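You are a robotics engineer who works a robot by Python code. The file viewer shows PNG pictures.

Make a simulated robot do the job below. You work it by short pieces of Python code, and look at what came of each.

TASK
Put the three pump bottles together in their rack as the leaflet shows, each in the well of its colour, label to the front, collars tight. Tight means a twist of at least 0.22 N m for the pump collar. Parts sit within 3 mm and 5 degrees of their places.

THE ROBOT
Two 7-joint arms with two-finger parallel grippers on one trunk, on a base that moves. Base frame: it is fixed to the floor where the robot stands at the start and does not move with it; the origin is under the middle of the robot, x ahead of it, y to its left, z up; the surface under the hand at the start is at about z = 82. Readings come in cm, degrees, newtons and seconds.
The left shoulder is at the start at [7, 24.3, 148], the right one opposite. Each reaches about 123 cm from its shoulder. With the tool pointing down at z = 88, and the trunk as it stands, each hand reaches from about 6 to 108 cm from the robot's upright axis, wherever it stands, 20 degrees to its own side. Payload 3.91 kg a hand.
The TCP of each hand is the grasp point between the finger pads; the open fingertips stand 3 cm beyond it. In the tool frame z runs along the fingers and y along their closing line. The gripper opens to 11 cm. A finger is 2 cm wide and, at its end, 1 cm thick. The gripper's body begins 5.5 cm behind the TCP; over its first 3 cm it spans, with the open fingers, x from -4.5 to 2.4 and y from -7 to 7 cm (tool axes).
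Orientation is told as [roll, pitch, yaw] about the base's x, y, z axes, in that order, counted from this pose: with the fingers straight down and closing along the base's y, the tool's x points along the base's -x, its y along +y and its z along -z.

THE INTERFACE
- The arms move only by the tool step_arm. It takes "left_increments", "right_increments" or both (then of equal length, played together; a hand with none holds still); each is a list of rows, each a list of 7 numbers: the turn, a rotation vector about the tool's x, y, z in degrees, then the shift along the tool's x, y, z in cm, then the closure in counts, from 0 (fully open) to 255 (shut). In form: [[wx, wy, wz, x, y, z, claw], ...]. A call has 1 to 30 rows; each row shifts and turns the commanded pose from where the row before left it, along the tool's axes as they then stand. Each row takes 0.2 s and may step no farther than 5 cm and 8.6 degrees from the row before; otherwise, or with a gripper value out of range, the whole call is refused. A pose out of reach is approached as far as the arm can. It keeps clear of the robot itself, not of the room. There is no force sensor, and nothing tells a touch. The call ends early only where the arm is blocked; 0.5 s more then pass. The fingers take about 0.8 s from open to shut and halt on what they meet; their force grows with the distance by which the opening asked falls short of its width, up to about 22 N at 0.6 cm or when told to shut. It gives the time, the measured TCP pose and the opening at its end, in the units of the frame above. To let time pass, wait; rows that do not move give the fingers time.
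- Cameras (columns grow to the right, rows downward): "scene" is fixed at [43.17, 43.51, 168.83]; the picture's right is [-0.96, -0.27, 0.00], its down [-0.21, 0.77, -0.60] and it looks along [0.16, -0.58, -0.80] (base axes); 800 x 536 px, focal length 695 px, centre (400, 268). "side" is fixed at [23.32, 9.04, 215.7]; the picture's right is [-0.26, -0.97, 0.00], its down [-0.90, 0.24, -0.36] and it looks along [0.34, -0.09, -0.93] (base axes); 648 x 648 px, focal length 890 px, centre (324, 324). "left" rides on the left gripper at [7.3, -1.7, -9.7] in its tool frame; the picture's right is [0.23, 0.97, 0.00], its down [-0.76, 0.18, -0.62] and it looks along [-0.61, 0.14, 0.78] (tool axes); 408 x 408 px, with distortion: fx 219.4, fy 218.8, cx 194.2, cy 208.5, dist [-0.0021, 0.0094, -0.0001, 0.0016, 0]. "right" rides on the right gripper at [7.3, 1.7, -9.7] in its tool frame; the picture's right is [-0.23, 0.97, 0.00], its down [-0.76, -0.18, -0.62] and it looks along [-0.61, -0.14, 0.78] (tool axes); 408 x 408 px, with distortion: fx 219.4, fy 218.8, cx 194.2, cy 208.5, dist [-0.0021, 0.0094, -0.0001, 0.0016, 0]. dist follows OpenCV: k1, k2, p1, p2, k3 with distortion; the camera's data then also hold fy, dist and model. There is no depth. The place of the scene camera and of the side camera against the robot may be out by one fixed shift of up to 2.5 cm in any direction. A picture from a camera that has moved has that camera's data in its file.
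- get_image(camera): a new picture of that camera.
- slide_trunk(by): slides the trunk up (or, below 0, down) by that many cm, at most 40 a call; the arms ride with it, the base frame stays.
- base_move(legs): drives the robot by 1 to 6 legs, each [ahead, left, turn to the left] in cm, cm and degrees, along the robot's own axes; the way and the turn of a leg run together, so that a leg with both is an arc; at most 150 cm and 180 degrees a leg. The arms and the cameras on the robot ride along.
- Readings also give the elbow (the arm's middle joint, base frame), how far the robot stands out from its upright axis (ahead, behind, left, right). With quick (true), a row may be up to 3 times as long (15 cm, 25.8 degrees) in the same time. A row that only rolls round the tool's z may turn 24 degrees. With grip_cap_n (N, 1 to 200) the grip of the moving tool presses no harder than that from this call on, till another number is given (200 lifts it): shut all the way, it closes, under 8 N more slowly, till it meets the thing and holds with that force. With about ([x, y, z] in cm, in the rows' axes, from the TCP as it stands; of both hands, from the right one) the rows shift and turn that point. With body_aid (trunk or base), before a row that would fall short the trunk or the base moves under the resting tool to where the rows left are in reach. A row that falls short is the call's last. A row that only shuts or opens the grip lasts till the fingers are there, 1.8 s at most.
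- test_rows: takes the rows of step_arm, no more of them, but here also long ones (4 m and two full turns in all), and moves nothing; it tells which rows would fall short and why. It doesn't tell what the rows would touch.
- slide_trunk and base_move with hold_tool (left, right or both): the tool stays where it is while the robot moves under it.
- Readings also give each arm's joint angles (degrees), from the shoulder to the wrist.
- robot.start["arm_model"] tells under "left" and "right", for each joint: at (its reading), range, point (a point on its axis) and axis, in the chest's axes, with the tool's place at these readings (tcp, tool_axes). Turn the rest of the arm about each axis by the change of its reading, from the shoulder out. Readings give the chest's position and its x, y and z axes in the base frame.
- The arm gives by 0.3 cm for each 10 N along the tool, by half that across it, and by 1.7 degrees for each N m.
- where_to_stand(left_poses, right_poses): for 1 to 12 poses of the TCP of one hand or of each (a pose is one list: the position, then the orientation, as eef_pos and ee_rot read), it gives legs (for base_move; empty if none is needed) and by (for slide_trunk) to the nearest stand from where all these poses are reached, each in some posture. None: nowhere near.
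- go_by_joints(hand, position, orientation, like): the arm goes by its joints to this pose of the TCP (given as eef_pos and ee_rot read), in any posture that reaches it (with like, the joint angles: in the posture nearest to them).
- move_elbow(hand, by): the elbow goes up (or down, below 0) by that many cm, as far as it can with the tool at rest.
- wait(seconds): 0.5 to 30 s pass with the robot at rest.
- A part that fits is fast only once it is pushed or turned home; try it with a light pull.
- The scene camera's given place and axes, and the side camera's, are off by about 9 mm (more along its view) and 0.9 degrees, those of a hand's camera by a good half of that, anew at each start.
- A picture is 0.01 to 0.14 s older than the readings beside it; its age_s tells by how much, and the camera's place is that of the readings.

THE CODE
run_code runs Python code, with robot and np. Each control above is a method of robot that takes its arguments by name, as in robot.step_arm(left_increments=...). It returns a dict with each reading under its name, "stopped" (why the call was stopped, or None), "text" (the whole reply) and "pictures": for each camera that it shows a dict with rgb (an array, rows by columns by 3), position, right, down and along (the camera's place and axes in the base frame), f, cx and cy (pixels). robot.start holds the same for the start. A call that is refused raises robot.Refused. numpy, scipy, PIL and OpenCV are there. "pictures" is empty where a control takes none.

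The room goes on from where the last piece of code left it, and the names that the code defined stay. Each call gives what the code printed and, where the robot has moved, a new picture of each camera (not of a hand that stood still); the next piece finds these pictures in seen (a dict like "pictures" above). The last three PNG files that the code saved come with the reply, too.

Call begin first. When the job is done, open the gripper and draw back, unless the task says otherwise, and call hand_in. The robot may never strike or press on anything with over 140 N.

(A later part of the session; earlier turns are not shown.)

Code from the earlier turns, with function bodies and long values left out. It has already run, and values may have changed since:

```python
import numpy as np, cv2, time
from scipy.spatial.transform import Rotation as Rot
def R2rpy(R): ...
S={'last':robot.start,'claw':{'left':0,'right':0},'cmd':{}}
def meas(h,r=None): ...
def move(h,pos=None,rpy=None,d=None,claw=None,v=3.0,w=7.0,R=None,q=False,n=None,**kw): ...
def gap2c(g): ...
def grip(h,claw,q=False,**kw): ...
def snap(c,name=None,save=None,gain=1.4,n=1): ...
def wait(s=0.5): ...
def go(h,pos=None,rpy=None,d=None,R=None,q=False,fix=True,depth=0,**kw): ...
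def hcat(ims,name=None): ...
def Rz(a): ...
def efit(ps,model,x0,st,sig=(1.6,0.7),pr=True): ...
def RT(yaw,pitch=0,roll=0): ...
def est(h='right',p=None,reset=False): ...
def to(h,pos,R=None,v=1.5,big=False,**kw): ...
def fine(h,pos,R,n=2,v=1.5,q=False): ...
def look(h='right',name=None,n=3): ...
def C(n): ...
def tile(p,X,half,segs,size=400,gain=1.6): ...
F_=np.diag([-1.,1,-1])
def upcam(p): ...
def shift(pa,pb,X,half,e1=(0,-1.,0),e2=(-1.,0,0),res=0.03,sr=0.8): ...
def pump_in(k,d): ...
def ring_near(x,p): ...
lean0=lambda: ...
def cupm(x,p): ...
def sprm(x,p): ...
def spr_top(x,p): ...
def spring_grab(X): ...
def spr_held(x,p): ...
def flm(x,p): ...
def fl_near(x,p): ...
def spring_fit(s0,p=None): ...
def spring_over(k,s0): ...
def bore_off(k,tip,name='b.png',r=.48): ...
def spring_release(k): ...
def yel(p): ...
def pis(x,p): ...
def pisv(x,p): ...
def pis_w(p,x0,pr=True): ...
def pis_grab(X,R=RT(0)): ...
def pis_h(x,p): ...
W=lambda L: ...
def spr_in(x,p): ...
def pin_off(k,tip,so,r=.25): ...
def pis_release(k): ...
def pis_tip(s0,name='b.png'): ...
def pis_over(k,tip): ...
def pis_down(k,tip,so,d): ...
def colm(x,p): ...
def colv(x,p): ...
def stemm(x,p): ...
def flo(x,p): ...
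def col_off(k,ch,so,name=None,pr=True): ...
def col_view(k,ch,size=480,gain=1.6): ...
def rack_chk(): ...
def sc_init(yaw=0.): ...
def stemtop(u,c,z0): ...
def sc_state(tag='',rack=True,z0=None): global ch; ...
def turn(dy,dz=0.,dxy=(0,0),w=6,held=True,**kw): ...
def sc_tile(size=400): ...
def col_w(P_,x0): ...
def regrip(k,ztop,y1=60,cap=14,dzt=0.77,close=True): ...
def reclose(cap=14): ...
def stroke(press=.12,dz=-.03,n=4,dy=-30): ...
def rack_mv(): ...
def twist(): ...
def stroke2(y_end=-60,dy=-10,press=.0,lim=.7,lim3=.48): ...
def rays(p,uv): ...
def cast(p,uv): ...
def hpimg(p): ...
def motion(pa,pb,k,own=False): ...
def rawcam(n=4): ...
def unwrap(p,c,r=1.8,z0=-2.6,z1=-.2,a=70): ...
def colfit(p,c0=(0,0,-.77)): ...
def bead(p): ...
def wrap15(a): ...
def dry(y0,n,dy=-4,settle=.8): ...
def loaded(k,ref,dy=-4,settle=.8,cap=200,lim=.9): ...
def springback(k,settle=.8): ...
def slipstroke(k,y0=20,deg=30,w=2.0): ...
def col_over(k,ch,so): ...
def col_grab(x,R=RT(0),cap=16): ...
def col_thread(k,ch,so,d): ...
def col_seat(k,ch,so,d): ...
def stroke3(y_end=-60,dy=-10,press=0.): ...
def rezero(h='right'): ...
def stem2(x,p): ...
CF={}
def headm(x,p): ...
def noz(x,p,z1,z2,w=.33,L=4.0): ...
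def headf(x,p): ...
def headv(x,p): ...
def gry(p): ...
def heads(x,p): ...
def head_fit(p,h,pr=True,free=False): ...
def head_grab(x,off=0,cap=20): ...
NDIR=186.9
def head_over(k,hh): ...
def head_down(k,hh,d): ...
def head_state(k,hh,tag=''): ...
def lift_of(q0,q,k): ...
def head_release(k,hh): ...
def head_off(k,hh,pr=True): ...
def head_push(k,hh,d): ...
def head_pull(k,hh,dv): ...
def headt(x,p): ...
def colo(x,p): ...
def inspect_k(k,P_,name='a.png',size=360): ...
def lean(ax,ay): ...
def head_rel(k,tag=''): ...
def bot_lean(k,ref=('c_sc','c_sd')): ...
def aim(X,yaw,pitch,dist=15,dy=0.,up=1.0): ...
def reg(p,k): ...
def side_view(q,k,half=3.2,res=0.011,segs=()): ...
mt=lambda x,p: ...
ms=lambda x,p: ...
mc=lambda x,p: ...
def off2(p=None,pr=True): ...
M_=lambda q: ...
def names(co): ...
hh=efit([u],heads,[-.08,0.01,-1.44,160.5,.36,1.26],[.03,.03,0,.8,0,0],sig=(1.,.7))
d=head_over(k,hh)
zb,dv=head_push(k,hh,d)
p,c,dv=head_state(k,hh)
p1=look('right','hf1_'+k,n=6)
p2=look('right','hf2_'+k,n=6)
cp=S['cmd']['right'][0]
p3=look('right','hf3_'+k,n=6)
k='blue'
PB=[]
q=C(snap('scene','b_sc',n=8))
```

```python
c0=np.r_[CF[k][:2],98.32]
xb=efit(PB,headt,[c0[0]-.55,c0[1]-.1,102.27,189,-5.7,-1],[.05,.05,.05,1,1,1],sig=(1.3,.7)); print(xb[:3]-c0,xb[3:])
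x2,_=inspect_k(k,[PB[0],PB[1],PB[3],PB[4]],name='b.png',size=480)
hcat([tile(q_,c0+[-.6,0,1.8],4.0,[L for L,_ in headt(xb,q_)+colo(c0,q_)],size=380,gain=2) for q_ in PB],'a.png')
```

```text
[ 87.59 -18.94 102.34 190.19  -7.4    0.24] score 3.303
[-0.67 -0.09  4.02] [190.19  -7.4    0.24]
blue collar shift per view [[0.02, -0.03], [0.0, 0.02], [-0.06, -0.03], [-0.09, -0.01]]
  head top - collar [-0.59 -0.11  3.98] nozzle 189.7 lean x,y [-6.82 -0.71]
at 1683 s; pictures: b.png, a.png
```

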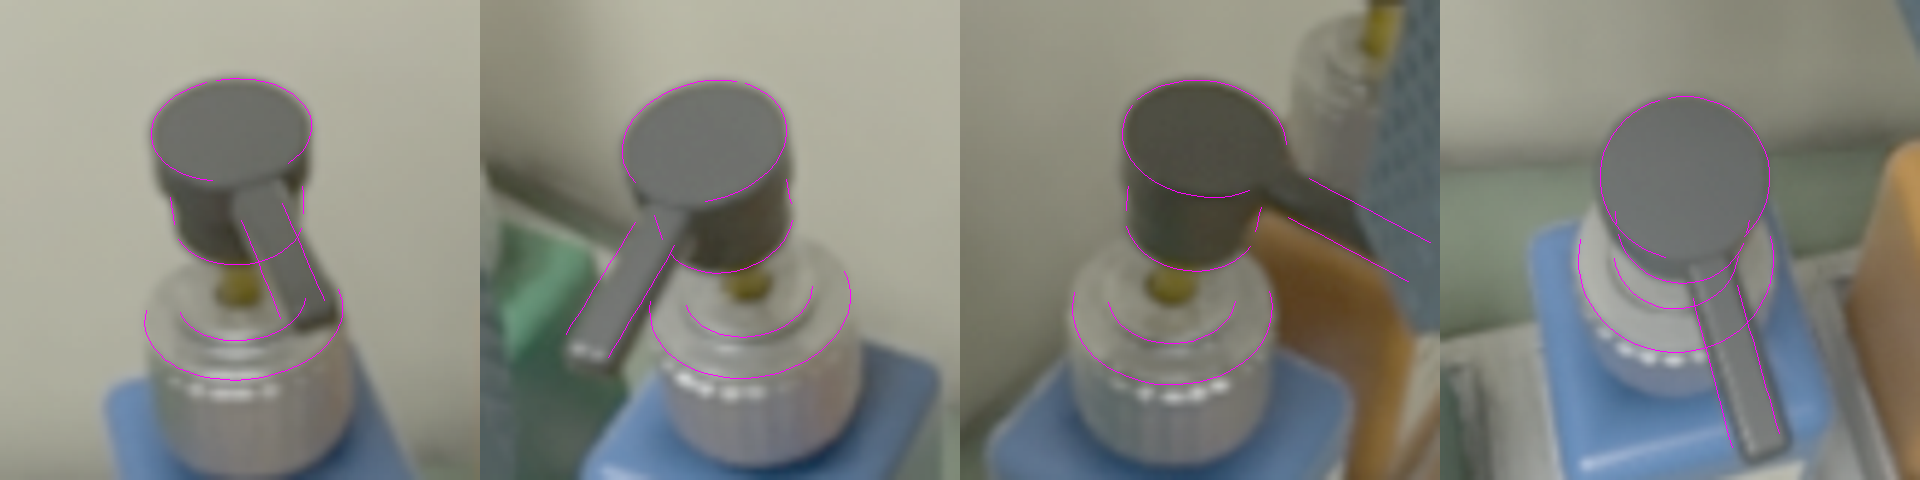

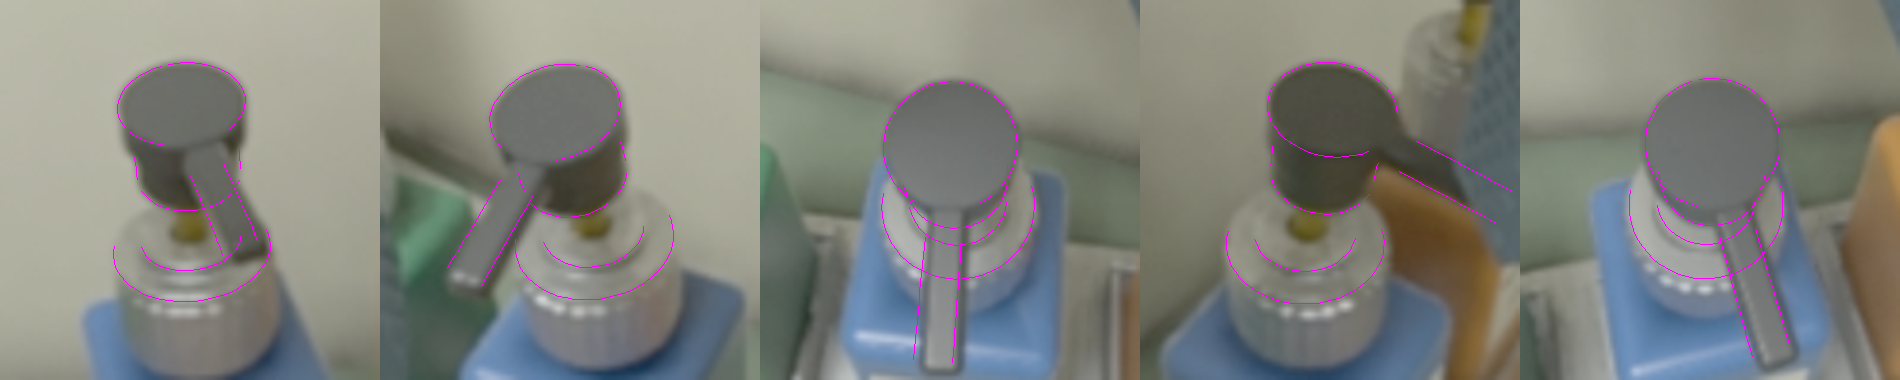

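```python
grip('right',gap2c(4.2),q=True)
top=c0+np.array([-.60,-.11,3.98]); Lm=lean(-6.8,-.7); ax=Lm@[0,0,1.]; Rg=Lm@RT(9.7)
print(ax,R2rpy(Rg))
to('right',top+ax*5,Rg,v=1.5,big=True); est(); rezero()
fine('right',top+ax*2.6,Rg,v=1)
def inhand(tag='',x0=None,z=None):
    p=rawcam(5); t,Rt=p['tool']; u=upcam(p)
    c=efit([u],heads,x0,[.03,.03,0,.8,0,0],sig=(1.4,.7),pr=False); c=efit([u],heads,c,[.03,.03,0,.8,0,0],sig=(1.,.7),pr=False)
    print(tag,'tool',t,R2rpy(Rt),'head in hand',c[:4],'gap',S['last']['right_finger_gap']); return c,u
c,u=inhand('a',[0,0,-2.6,180,.36,1.26]); i1=tile(u,[-.8,0,-2.8],3.6,[L for L,_ in heads(c,u)],size=560,gain=2.2)
fine('right',top+ax*1.45+Rg@F_@np.r_[c[0]+.08,c[1],0]*.7,Rg,v=.8)
c,u=inhand('b',[-.08,0,-1.45,180,.36,1.26]); i2=tile(u,[-.8,0,-1.8],3.6,[L for L,_ in heads(c,u)],size=560,gain=2.2)
hcat([i1,i2],'a.png'); print(bot_lean(k,('o_sc','o_sd')))
```

```text
[-0.12 -0.01  0.99] [-0.46 -6.82  9.73]
fine tool [ 87.33 -19.01 104.89] [-0.29 -6.78  9.75] err [-0.02 -0.02  0.  ] [0.16 0.07 0.04] off [-0.02 -0.02  0.  ] j [44, 30, -38, 80, 44, -96, 16] elb [ 39. -39. 116.]
a tool [ 87.32 -19.03 104.89] [-0.24 -6.77  9.7 ] head in hand [ -0.03   0.03  -2.6  182.2 ] gap 4.2
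fine tool [ 87.55 -18.94 103.72] [-0.61 -6.84  9.74] err [ 0.02  0.01 -0.03] [-0.14 -0.05 -0.01] off [ 0.05 -0.11 -0.05] j [44, 30, -38, 80, 44, -95, 16] elb [ 38. -38. 115.]
b tool [ 87.57 -18.92 103.68] [-0.68 -6.87  9.73] head in hand [ -0.08  -0.02  -1.45 182.17] gap 4.2
[([-0.0, -0.01], 0.95), ([-0.0, 0.0], 0.96)]
at 1687 s; pictures: scene, right, side, a.png
```

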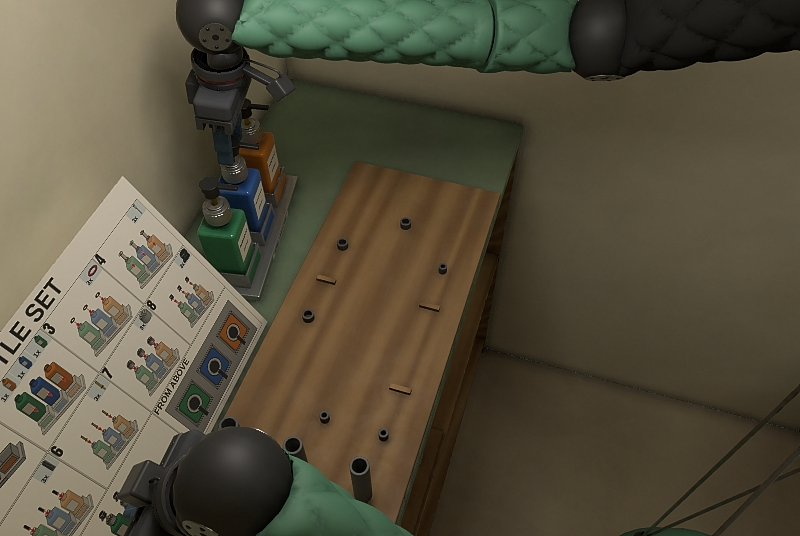

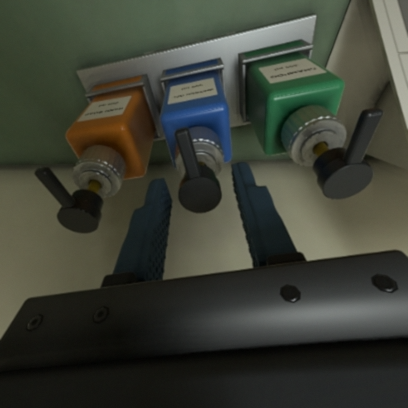

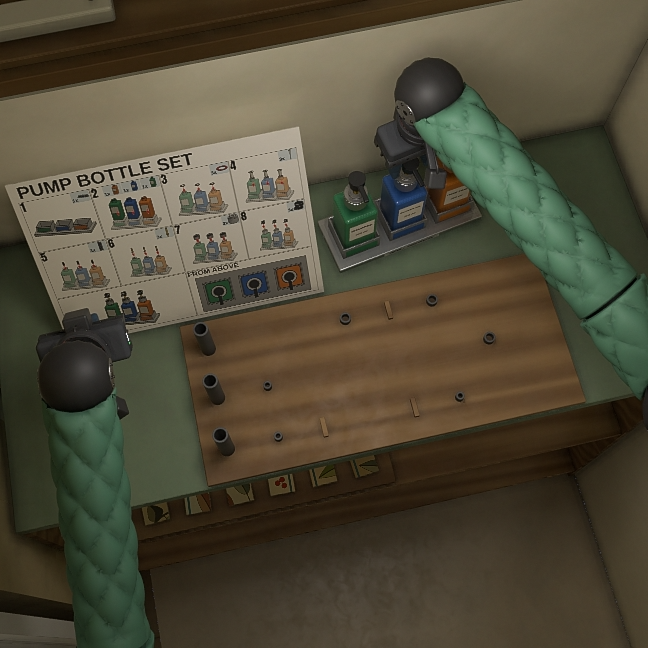

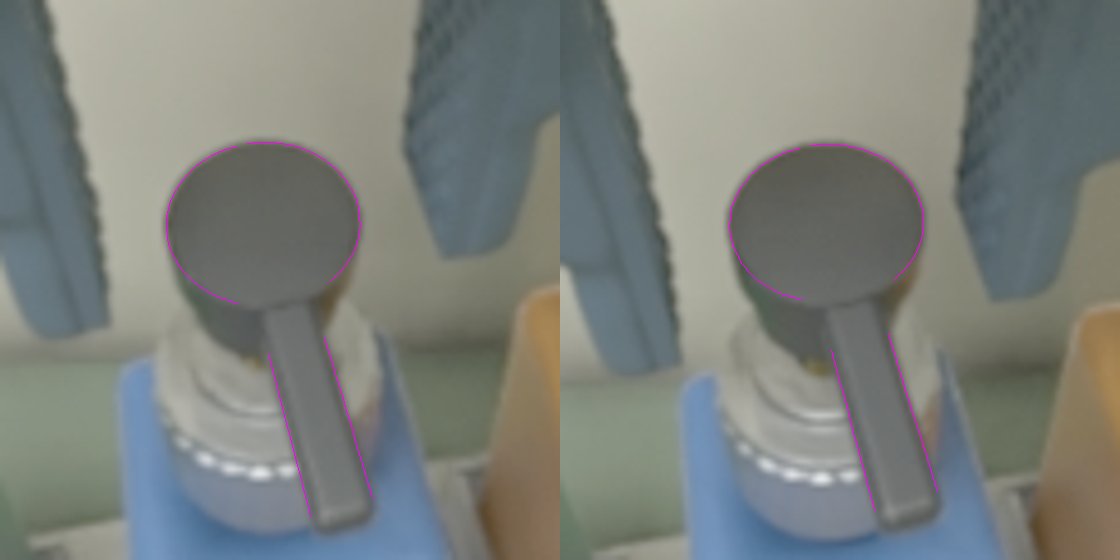

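```python
grip('right',255,grip_cap_n=6,q=True)
for i in range(3): wait(.6); print('gap',S['last']['right_finger_gap'],end=' ')
c,u=inhand('closed',c); hb=c.copy(); print(bot_lean(k,('o_sc','o_sd')))
IM=[tile(u,[-.8,0,-1.8],3.6,[L for L,_ in heads(c,u)],size=460,gain=2.2)]
t0_,Rs_=est(); piv=t0_+Rs_@F_@np.r_[hb[:2],hb[2]-4.85]; print('pivot - collar',piv-c0)
Rend=RT(NDIR-hb[3]+.4); rv=Rot.from_matrix(Rend@Rs_.T).as_rotvec()
cp0_,cR0_=S['cmd']['right'][0].copy(),S['cmd']['right'][1].copy(); offs=t0_-cp0_
for fr in(.35,.7,1.):
    Dm=Rot.from_rotvec(rv*fr).as_matrix()
    move('right',pos=piv+Dm@(t0_-piv)-offs+[0,0,-.06*fr],R=Dm@cR0_,v=.3,w=1.5,q=True)
    c,u=inhand(str(fr),c); print('   bottle',bot_lean(k,('o_sc','o_sd')))
    IM.append(tile(u,[-.8,0,-1.8],3.6,[L for L,_ in heads(c,u)],size=460,gain=2.2))
hcat(IM,'a.png')
```

```text
gap 2.53 gap 2.53 gap 2.53 closed tool [ 87.42 -19.04 103.74] [-0.33 -6.9   9.87] head in hand [ -0.1   -0.02  -1.45 182.04] gap 2.53
[([-0.01, -0.01], 0.95), ([-0.01, 0.0], 0.96)]
pivot - collar [-0.11 -0.09 -0.86]
0.35 tool [ 87.77 -19.01 103.73] [-0.41 -4.52  7.91] head in hand [ -0.1   -0.02  -1.45 182.08] gap 2.53
   bottle [([-0.0, -0.01], 0.95), ([-0.0, 0.0], 0.96)]
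0.7 tool [ 87.98 -18.86 103.72] [-0.13 -2.14  6.25] head in hand [ -0.1   -0.02  -1.45 182.11] gap 2.53
   bottle [([-0.0, -0.01], 0.95), ([-0.0, 0.0], 0.96)]
1.0 tool [ 88.26 -18.9  103.68] [-0.41 -0.12  5.11] head in hand [ -0.1   -0.02  -1.45 182.05] gap 2.53
   bottle [([-0.0, -0.01], 0.95), ([-0.0, 0.0], 0.96)]
at 1693 s; pictures: scene, right, side, a.png
```

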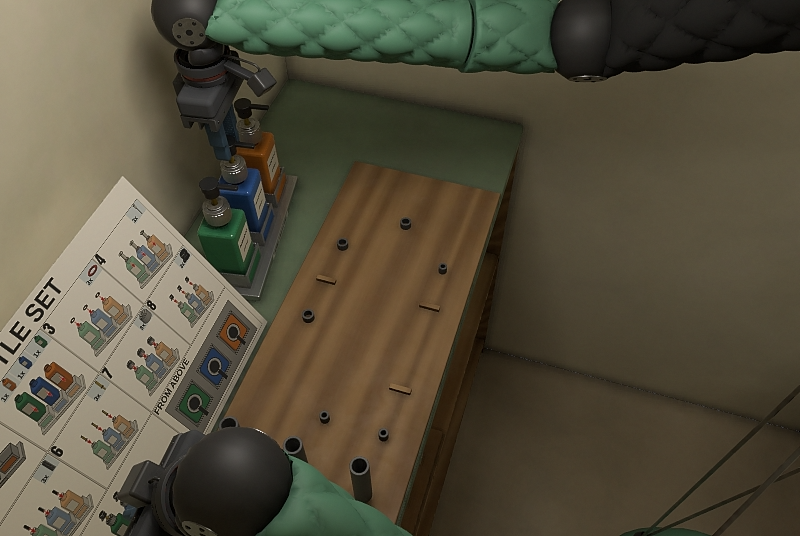

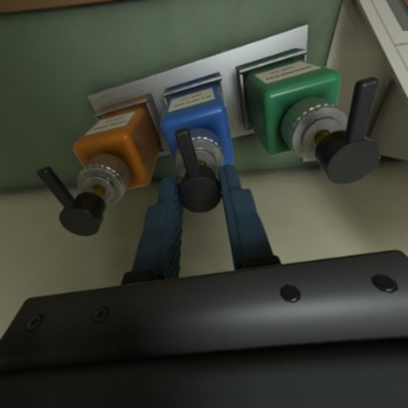

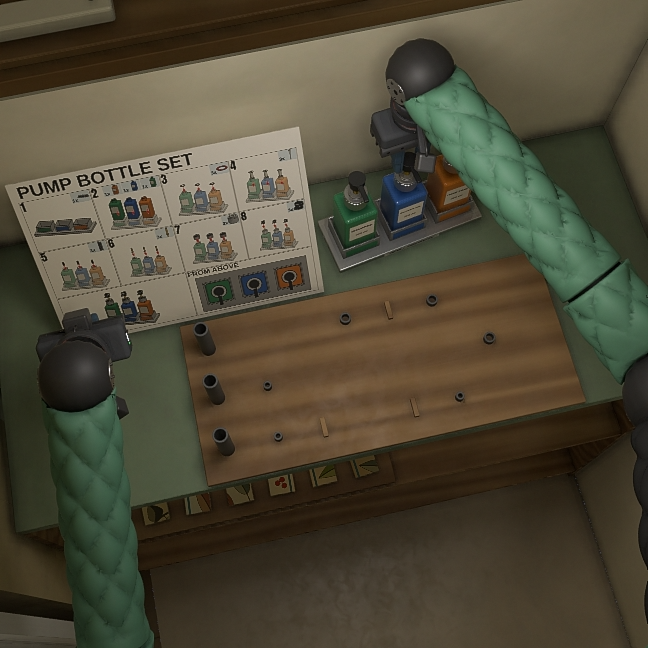

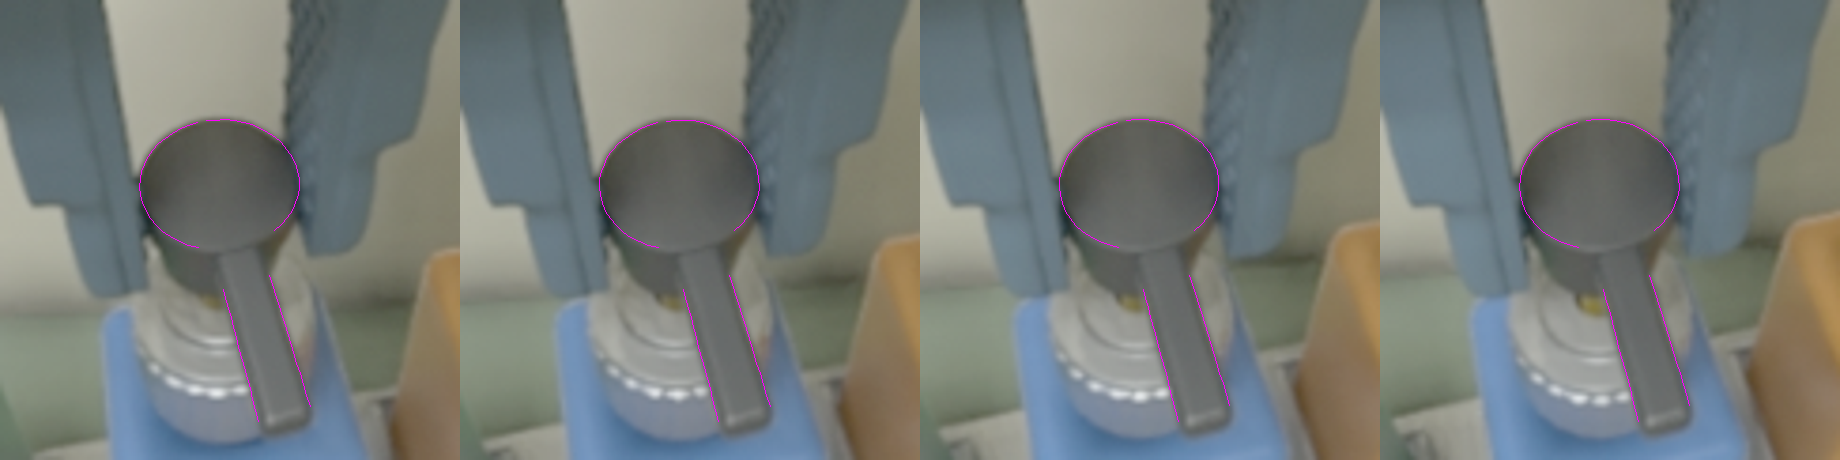

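```python
est(); rezero()
move('right',d=[.09,.05,0],v=.3,q=True); c,u=inhand('shift',c); print('   bottle',bot_lean(k,('o_sc','o_sd')))
hs=c.copy()
for i in range(5):
    move('right',d=[0,0,-.07],v=.3,q=True); p,c_,dv=head_state(k,hs)
    if dv[2]>.17 or c_[2]>hs[2]+.08: break
print('   bottle',bot_lean(k,('o_sc','o_sd')))
move('right',d=[0,0,max(dv[2]-.06,0)],v=.3,q=True); p,c_,dv=head_state(k,hs); bl=bot_lean(k,('o_sc','o_sd')); print('   bottle',bl)
r1,i1=head_rel(k,'held')
hcat([i1],'a.png')
```

```text
shift tool [ 88.31 -18.88 103.8 ] [-0.33 -0.03  4.98] head in hand [ -0.1   -0.02  -1.45 182.09] gap 2.56
   bottle [([0.01, 0.0], 0.95), ([0.01, 0.02], 0.95)]
 z 103.72 dev [0.09 0.02 0.1 ] head in hand [ -0.02  -1.43 182.13] bottom 100.29 gap 2.56
 z 103.72 dev [0.09 0.02 0.17] head in hand [ -0.02  -1.43 182.13] bottom 100.28 gap 2.53
 z 103.70 dev [0.1  0.01 0.22] head in hand [ -0.02  -1.43 182.23] bottom 100.27 gap 2.53
   bottle [([0.03, -0.03], 0.93), ([0.03, 0.02], 0.93)]
 z 103.71 dev [ 0.09 -0.01  0.07] head in hand [ -0.02  -1.43 182.26] bottom 100.28 gap 2.52
   bottle [([0.01, -0.0], 0.94), ([0.01, 0.01], 0.94)]
held head top - collar [0.15 0.04] collar-CF [-0.06 -0.08] in hand [-0.09 -0.02] nozzle 187.2 gap 2.52 z 103.71
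at 1695 s; pictures: scene, side, a.png
```

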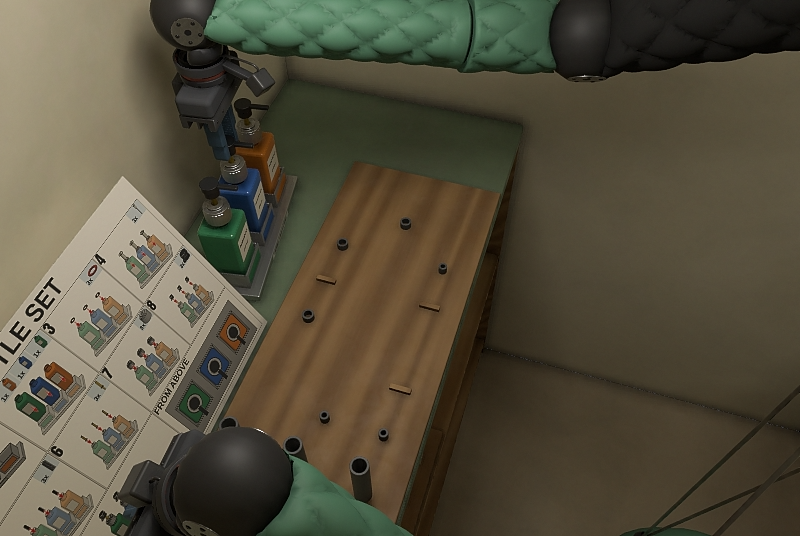

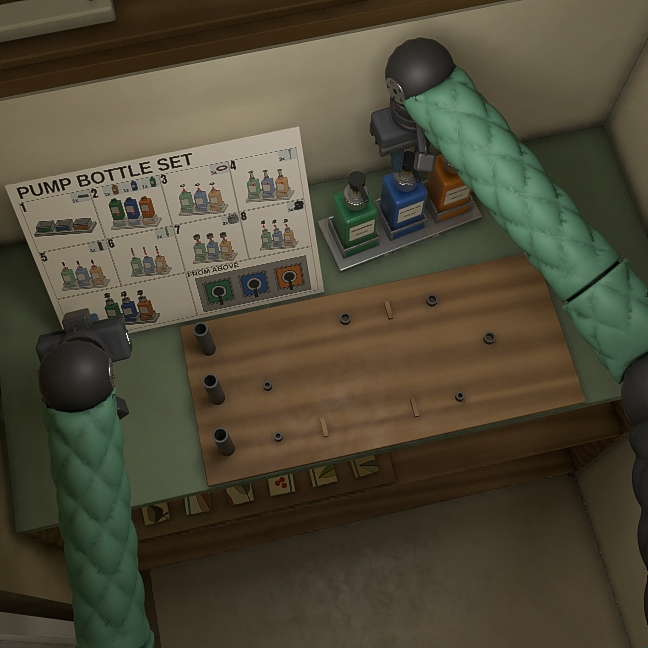

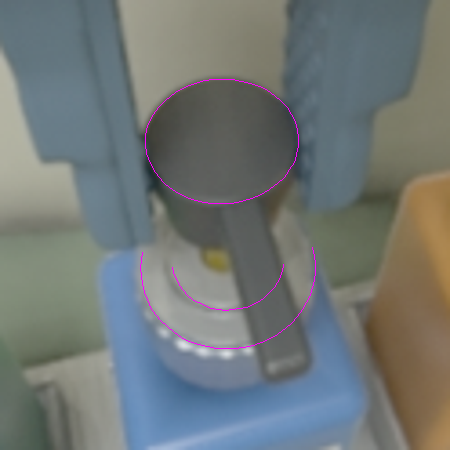

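```python
grip('right',gap2c(3.0),q=True); wait(.6); c,u=inhand('open',c); i0=tile(u,[-.8,0,-1.8],3.6,[L for L,_ in heads(c,u)],size=450,gain=2.2)
grip('right',gap2c(4.2),q=True); wait(2); r1,i1=head_rel(k,'free'); print(bot_lean(k,('o_sc','o_sd')))
wait(5); r2,i2=head_rel(k,'free 5 s')
hcat([i0,i1,i2],'a.png')
```

```text
open tool [ 88.45 -18.93 103.6 ] [-0.37  0.08  5.02] head in hand [ -0.58   0.25  -1.45 189.23] gap 3.04
free head top - collar [-0.22 -0.21] collar-CF [-0.25 -0.05] in hand [-0.67 -0.07] nozzle 186.8 gap 4.15 z 103.6
[([0.0, -0.0], 0.95), ([0.0, 0.01], 0.95)]
free 5 s head top - collar [-0.22 -0.21] collar-CF [-0.25 -0.05] in hand [-0.67 -0.07] nozzle 186.7 gap 4.15 z 103.6
at 1704 s; pictures: scene, right, side, a.png
```

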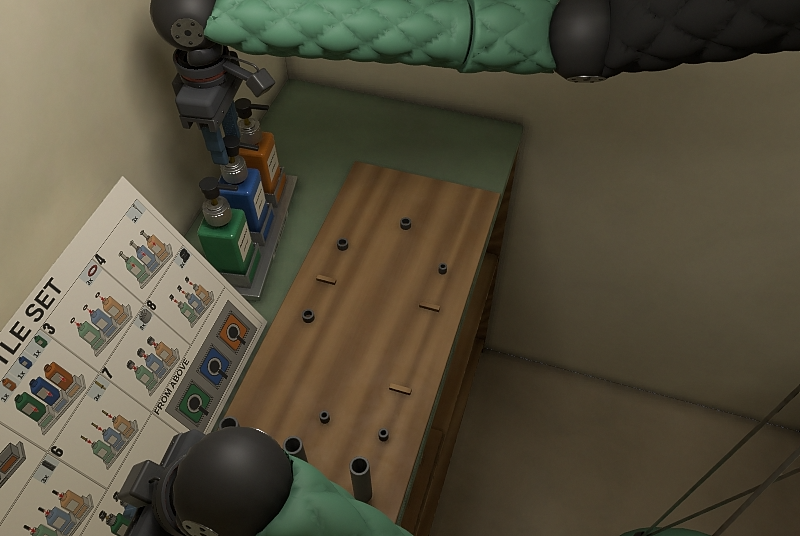

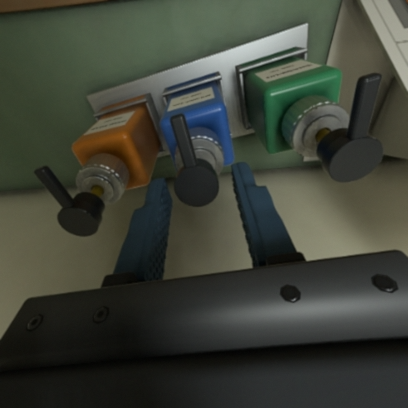

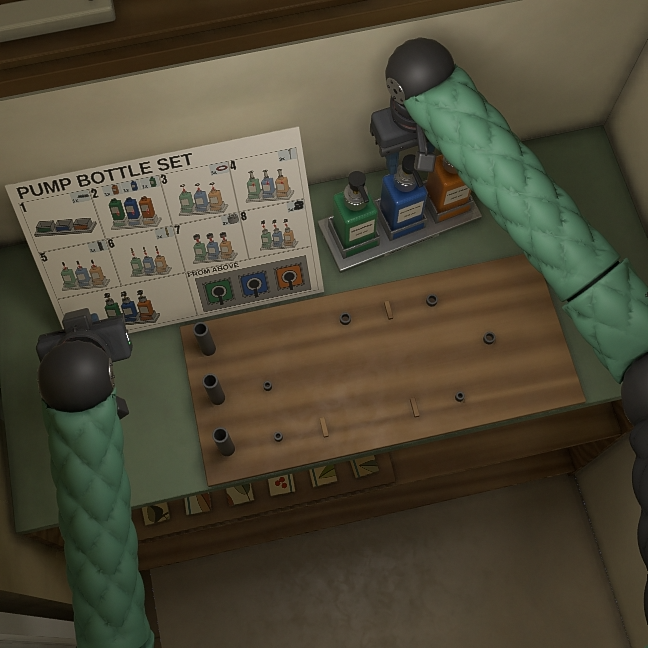

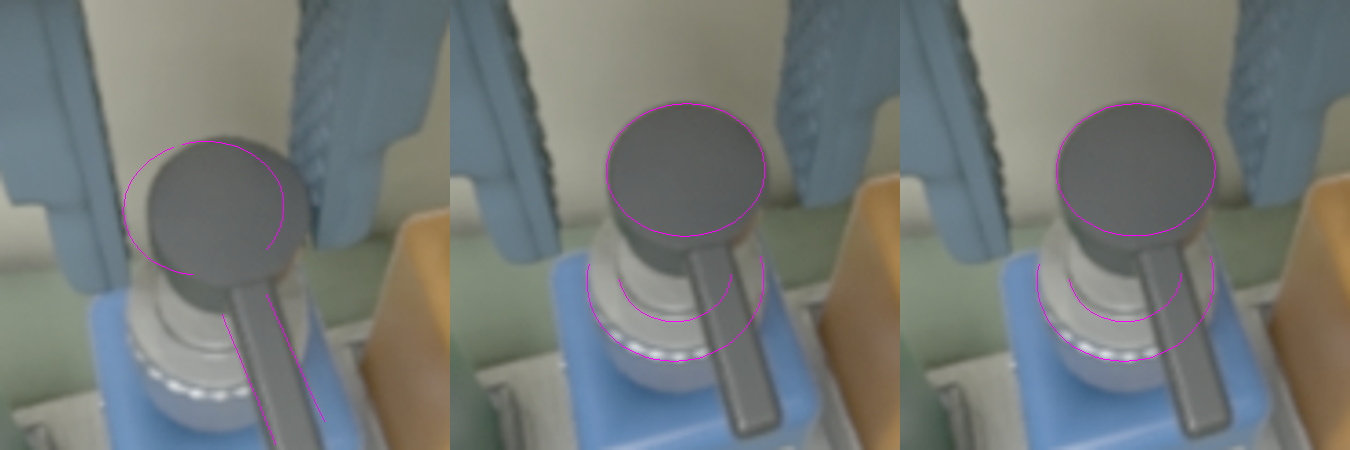

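```python
est(reset=True); rezero(); t,Rt=est()
hw=t+Rt@F_@np.array([-.67,-.07,102.27-t[2]]); print(hw-c0)
yn=6.8; ex=Rz(yn)@[1,0,0]; ey=Rz(yn)@[0,1,0]; Rn=RT(yn)
fine('right',np.r_[(hw-2.75*ex)[:2],104.0],Rn,v=.8)
def hfit(p,x0,free=(.04,.04,0,1,1,0)):
    u=upcam(p); x=efit([u],headt,x0,list(free),sig=(1.3,.7),pr=False); return x,u
p=look(n=6); x,u=hfit(p,[2.75,0,-1.73,180,-6.8,0]); print(x)
q=C(snap('scene',n=8))
hcat([tile(u,[1.2,0,-2],3.6,[L for L,_ in headt(x,u)],size=600,gain=2.2),tile(q,c0+[-1,0,3],4,[],size=600,gain=2.2)],'a.png')
```

```text
[-0.47 -0.26  3.95]
fine tool [ 85.09 -19.41 104.03] [-0.09 -0.05  6.9 ] err [0.03 0.03 0.03] [-0.08 -0.06  0.1 ] off [0.03 0.03 0.03] j [44, 30, -37, 80, 46, -102, 19] elb [ 39. -38. 116.]
[  2.43  -0.02  -1.73 180.76 -10.92   0.  ]
at 1705 s; pictures: scene, right, side, a.png
```

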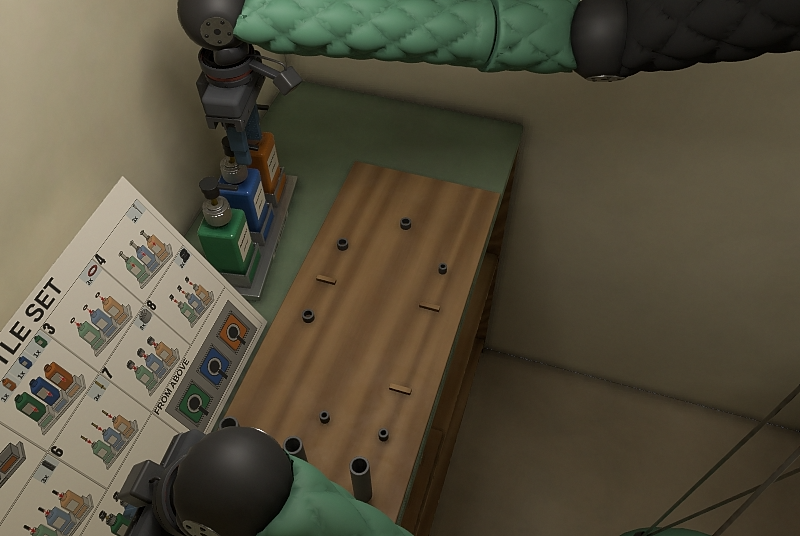

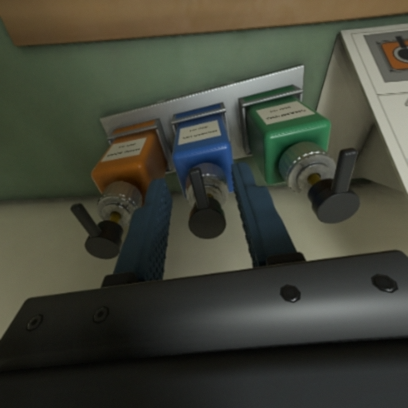

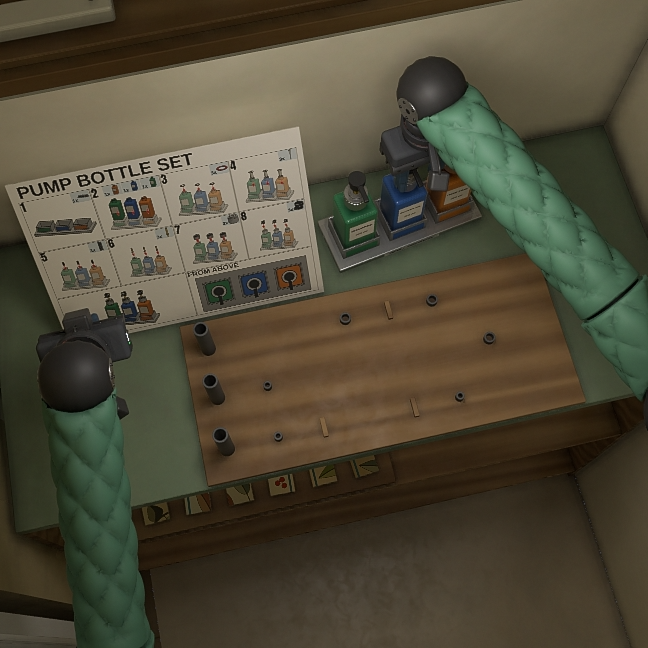

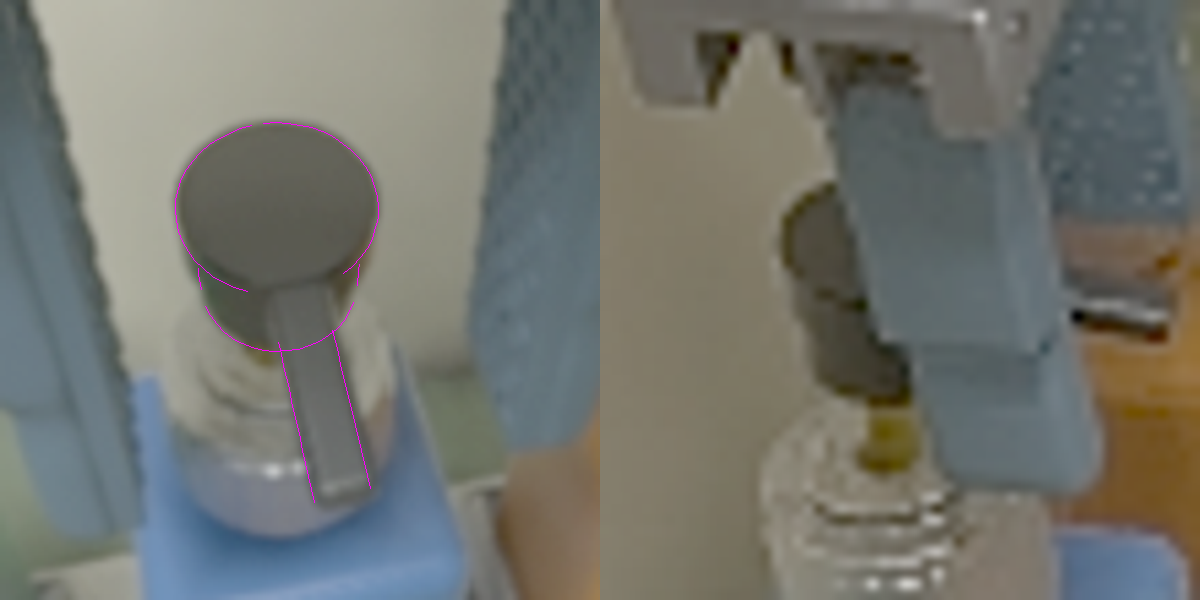

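```python
move('right',d=-.15*ex,v=.3,q=True); est()
grip('right',gap2c(1.8),q=True); wait(.5); pA=look(n=5); print(S['last']['right_finger_gap'])
grip('right',gap2c(1.1),q=True); wait(.6); pB=look(n=6); print(S['last']['right_finger_gap'])
qB=C(snap('scene',n=8)); sB=C(snap('side',n=8))
x=x.copy(); x[0]+=.15
hcat([tile(upcam(pA),[1.2,0,-2],3.6,[L for L,_ in headt(x,u)],size=480,gain=2.2),tile(upcam(pB),[1.2,0,-2],3.6,[],size=480,gain=2.2),tile(qB,c0+[-1,0,3],4,[],size=480,gain=2.2),tile(sB,c0+[-1,0,3],4,[],size=480,gain=2.2)],'a.png')
```

```text
2.35
1.16
at 1710 s; pictures: scene, right, side, a.png
```

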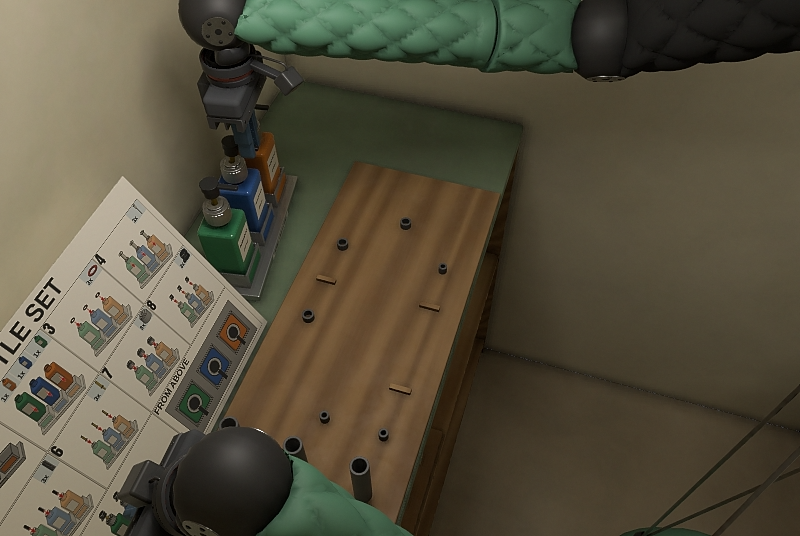

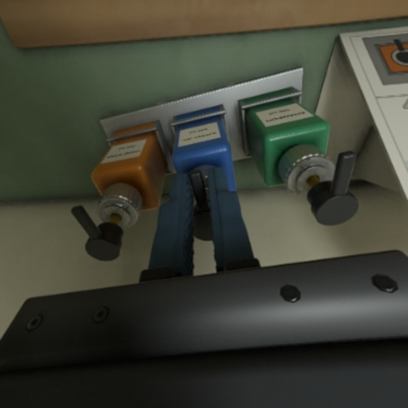

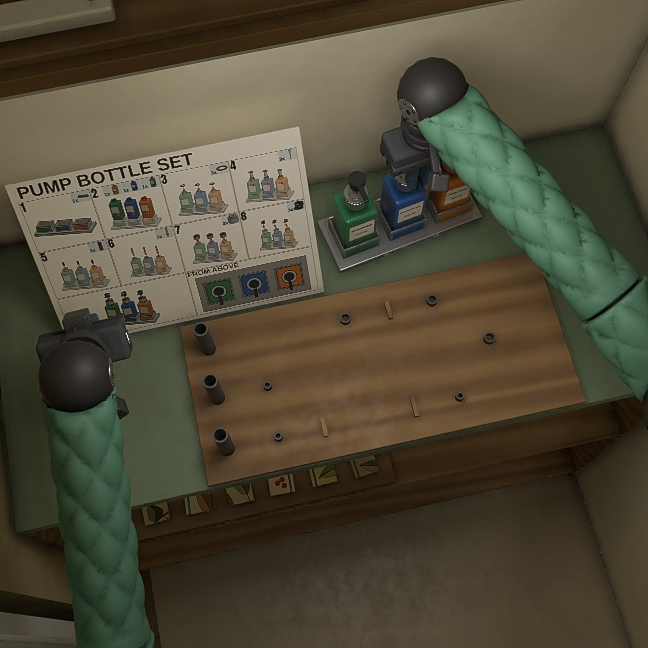

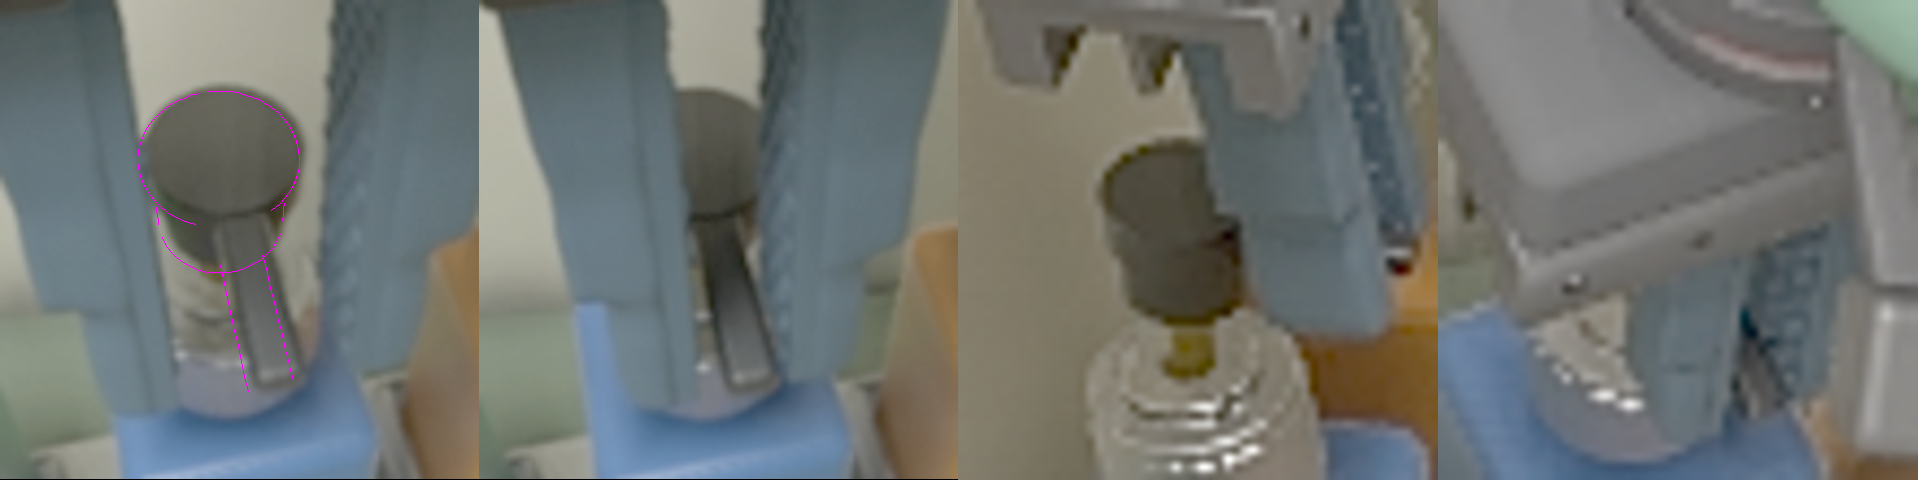

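```python
wait(1); print(S['last']['right_finger_gap']); est(); rezero()
HX=np.r_[CF[k][:2],101.6]-.65*ex
def hshift(q=None):
    q=q or C(snap('scene',n=6)); s,sc=shift(qB,q,HX+.95*ex,(.75,1.2),e1=-ex,e2=(0,0,-1.),sr=1.3); return s,sc,q
TX=0; IM=[]
def stat(tag):
    s,sc,q=hshift(); bl=bot_lean(k,('o_sc','o_sd')); m=meas('right')[0]
    print(tag,f'tool {TX:.2f} (meas {(m-c0)@ex:.2f}) head {s@ex:.2f} dz {s[2]:.2f} sc {sc} bottle',bl[0][0],bl[1][0]); return s@ex,q,bl
h_,q,bl=stat('start'); IM.append(tile(q,c0+[-.5,0,2.6],3,[],size=300,gain=2.2))
for i in range(10):
    move('right',d=.15*ex,n=4,q=True); TX+=.15; h_,q,bl=stat('push')
    if i%2: IM.append(tile(q,c0+[-.5,0,2.6],3,[],size=300,gain=2.2))
    if h_>.8 or np.abs(bl[0][0]+bl[1][0]).max()>.06: break
IM.append(tile(q,c0+[-.5,0,2.6],3,[],size=300,gain=2.2)); hcat(IM,'a.png')
```

```text
1.16
start tool 0.00 (meas -3.51) head 0.00 dz -0.00 sc 0.95 bottle [0.0, -0.0] [0.0, 0.01]
push tool 0.15 (meas -3.35) head 0.01 dz -0.00 sc 0.95 bottle [0.0, -0.01] [0.0, 0.01]
push tool 0.30 (meas -3.07) head 0.00 dz 0.00 sc 0.95 bottle [0.0, -0.01] [0.0, 0.01]
push tool 0.45 (meas -3.07) head 0.00 dz 0.00 sc 0.95 bottle [0.0, -0.0] [0.0, 0.01]
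push tool 0.60 (meas -2.89) head 0.07 dz -0.02 sc 0.9 bottle [0.0, -0.01] [0.0, 0.01]
push tool 0.75 (meas -2.75) head 0.18 dz -0.04 sc 0.9 bottle [0.0, -0.01] [0.0, 0.01]
push tool 0.90 (meas -2.42) head 0.40 dz -0.07 sc 0.9 bottle [0.0, -0.01] [0.0, 0.01]
push tool 1.05 (meas -2.32) head 0.63 dz -0.18 sc 0.89 bottle [0.0, -0.0] [0.0, 0.01]
push tool 1.20 (meas -2.09) head 0.79 dz -0.12 sc 0.82 bottle [0.04, -0.03] [0.03, 0.03]
push tool 1.35 (meas -1.97) head 0.90 dz -0.15 sc 0.79 bottle [0.1, -0.04] [0.1, -0.0]
at 1720 s; pictures: scene, right, side, a.png
```

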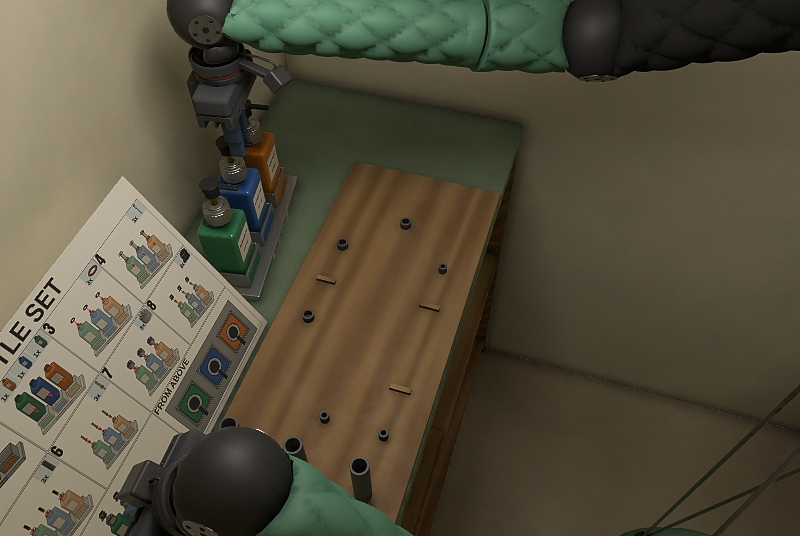

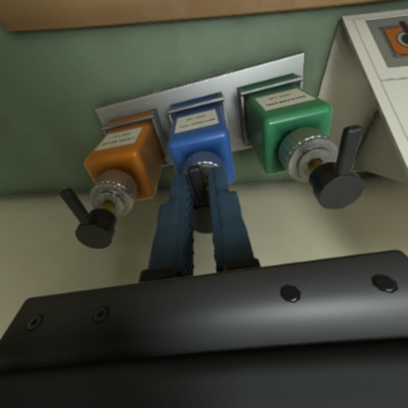

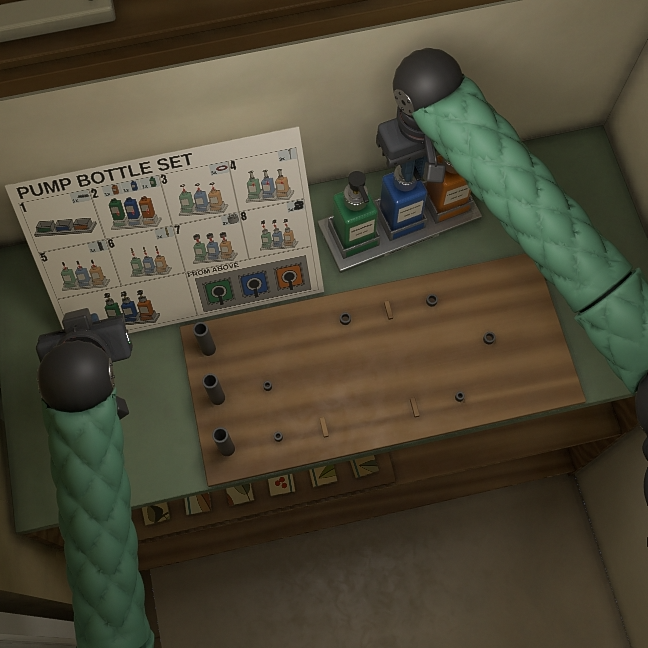

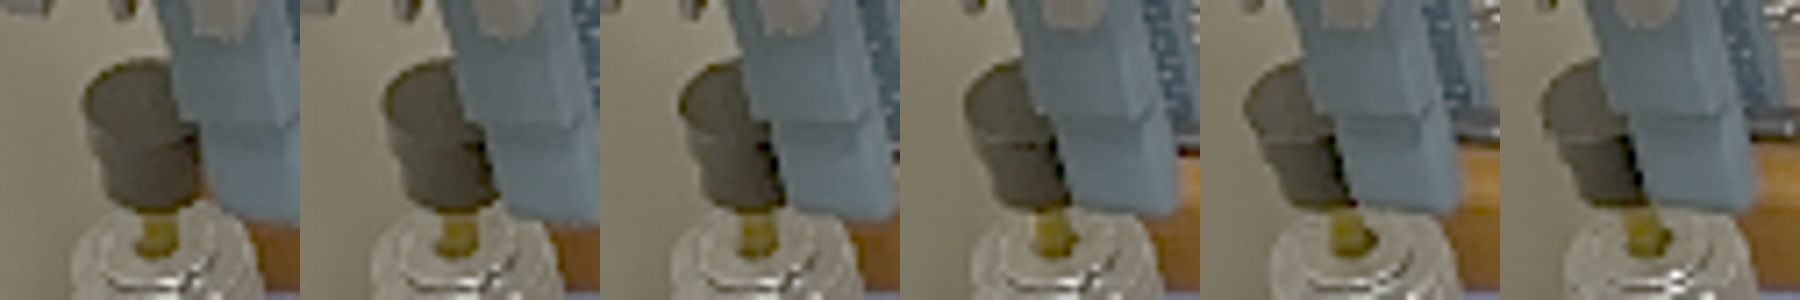

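```python
IM=[]
for i in range(12):
    move('right',d=-.1*ex,n=6,q=True); TX-=.1; h_,q,bl=stat('back')
    if i%2: IM.append(tile(q,c0+[-.5,0,2.6],3,[],size=300,gain=2.2))
hcat(IM,'a.png')
```

```text
back tool 1.25 (meas -1.99) head 0.81 dz -0.15 sc 0.81 bottle [0.0, -0.0] [0.01, 0.01]
back tool 1.15 (meas -2.09) head 0.72 dz -0.23 sc 0.82 bottle [0.0, -0.0] [0.0, 0.01]
back tool 1.05 (meas -2.45) head 0.68 dz -0.22 sc 0.82 bottle [0.0, -0.0] [0.0, 0.01]
back tool 0.95 (meas -2.61) head 0.68 dz -0.22 sc 0.81 bottle [0.0, -0.0] [0.0, 0.01]
back tool 0.85 (meas -2.67) head 0.69 dz -0.22 sc 0.81 bottle [0.0, -0.0] [0.0, 0.01]
back tool 0.75 (meas -2.64) head 0.68 dz -0.22 sc 0.82 bottle [0.0, -0.0] [0.0, 0.01]
back tool 0.65 (meas -2.74) head 0.68 dz -0.22 sc 0.81 bottle [0.0, -0.0] [0.0, 0.01]
back tool 0.55 (meas -2.96) head 0.68 dz -0.21 sc 0.8 bottle [0.0, -0.0] [0.0, 0.01]
back tool 0.45 (meas -3.10) head 0.69 dz -0.21 sc 0.8 bottle [0.0, -0.0] [0.0, 0.01]
back tool 0.35 (meas -3.13) head 0.69 dz -0.21 sc 0.81 bottle [0.0, -0.0] [0.0, 0.01]
back tool 0.25 (meas -3.27) head 0.69 dz -0.21 sc 0.8 bottle [0.0, -0.0] [0.0, 0.01]
back tool 0.15 (meas -3.34) head 0.69 dz -0.21 sc 0.79 bottle [0.0, -0.0] [0.0, 0.01]
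at 1736 s; pictures: scene, right, side, a.png
```

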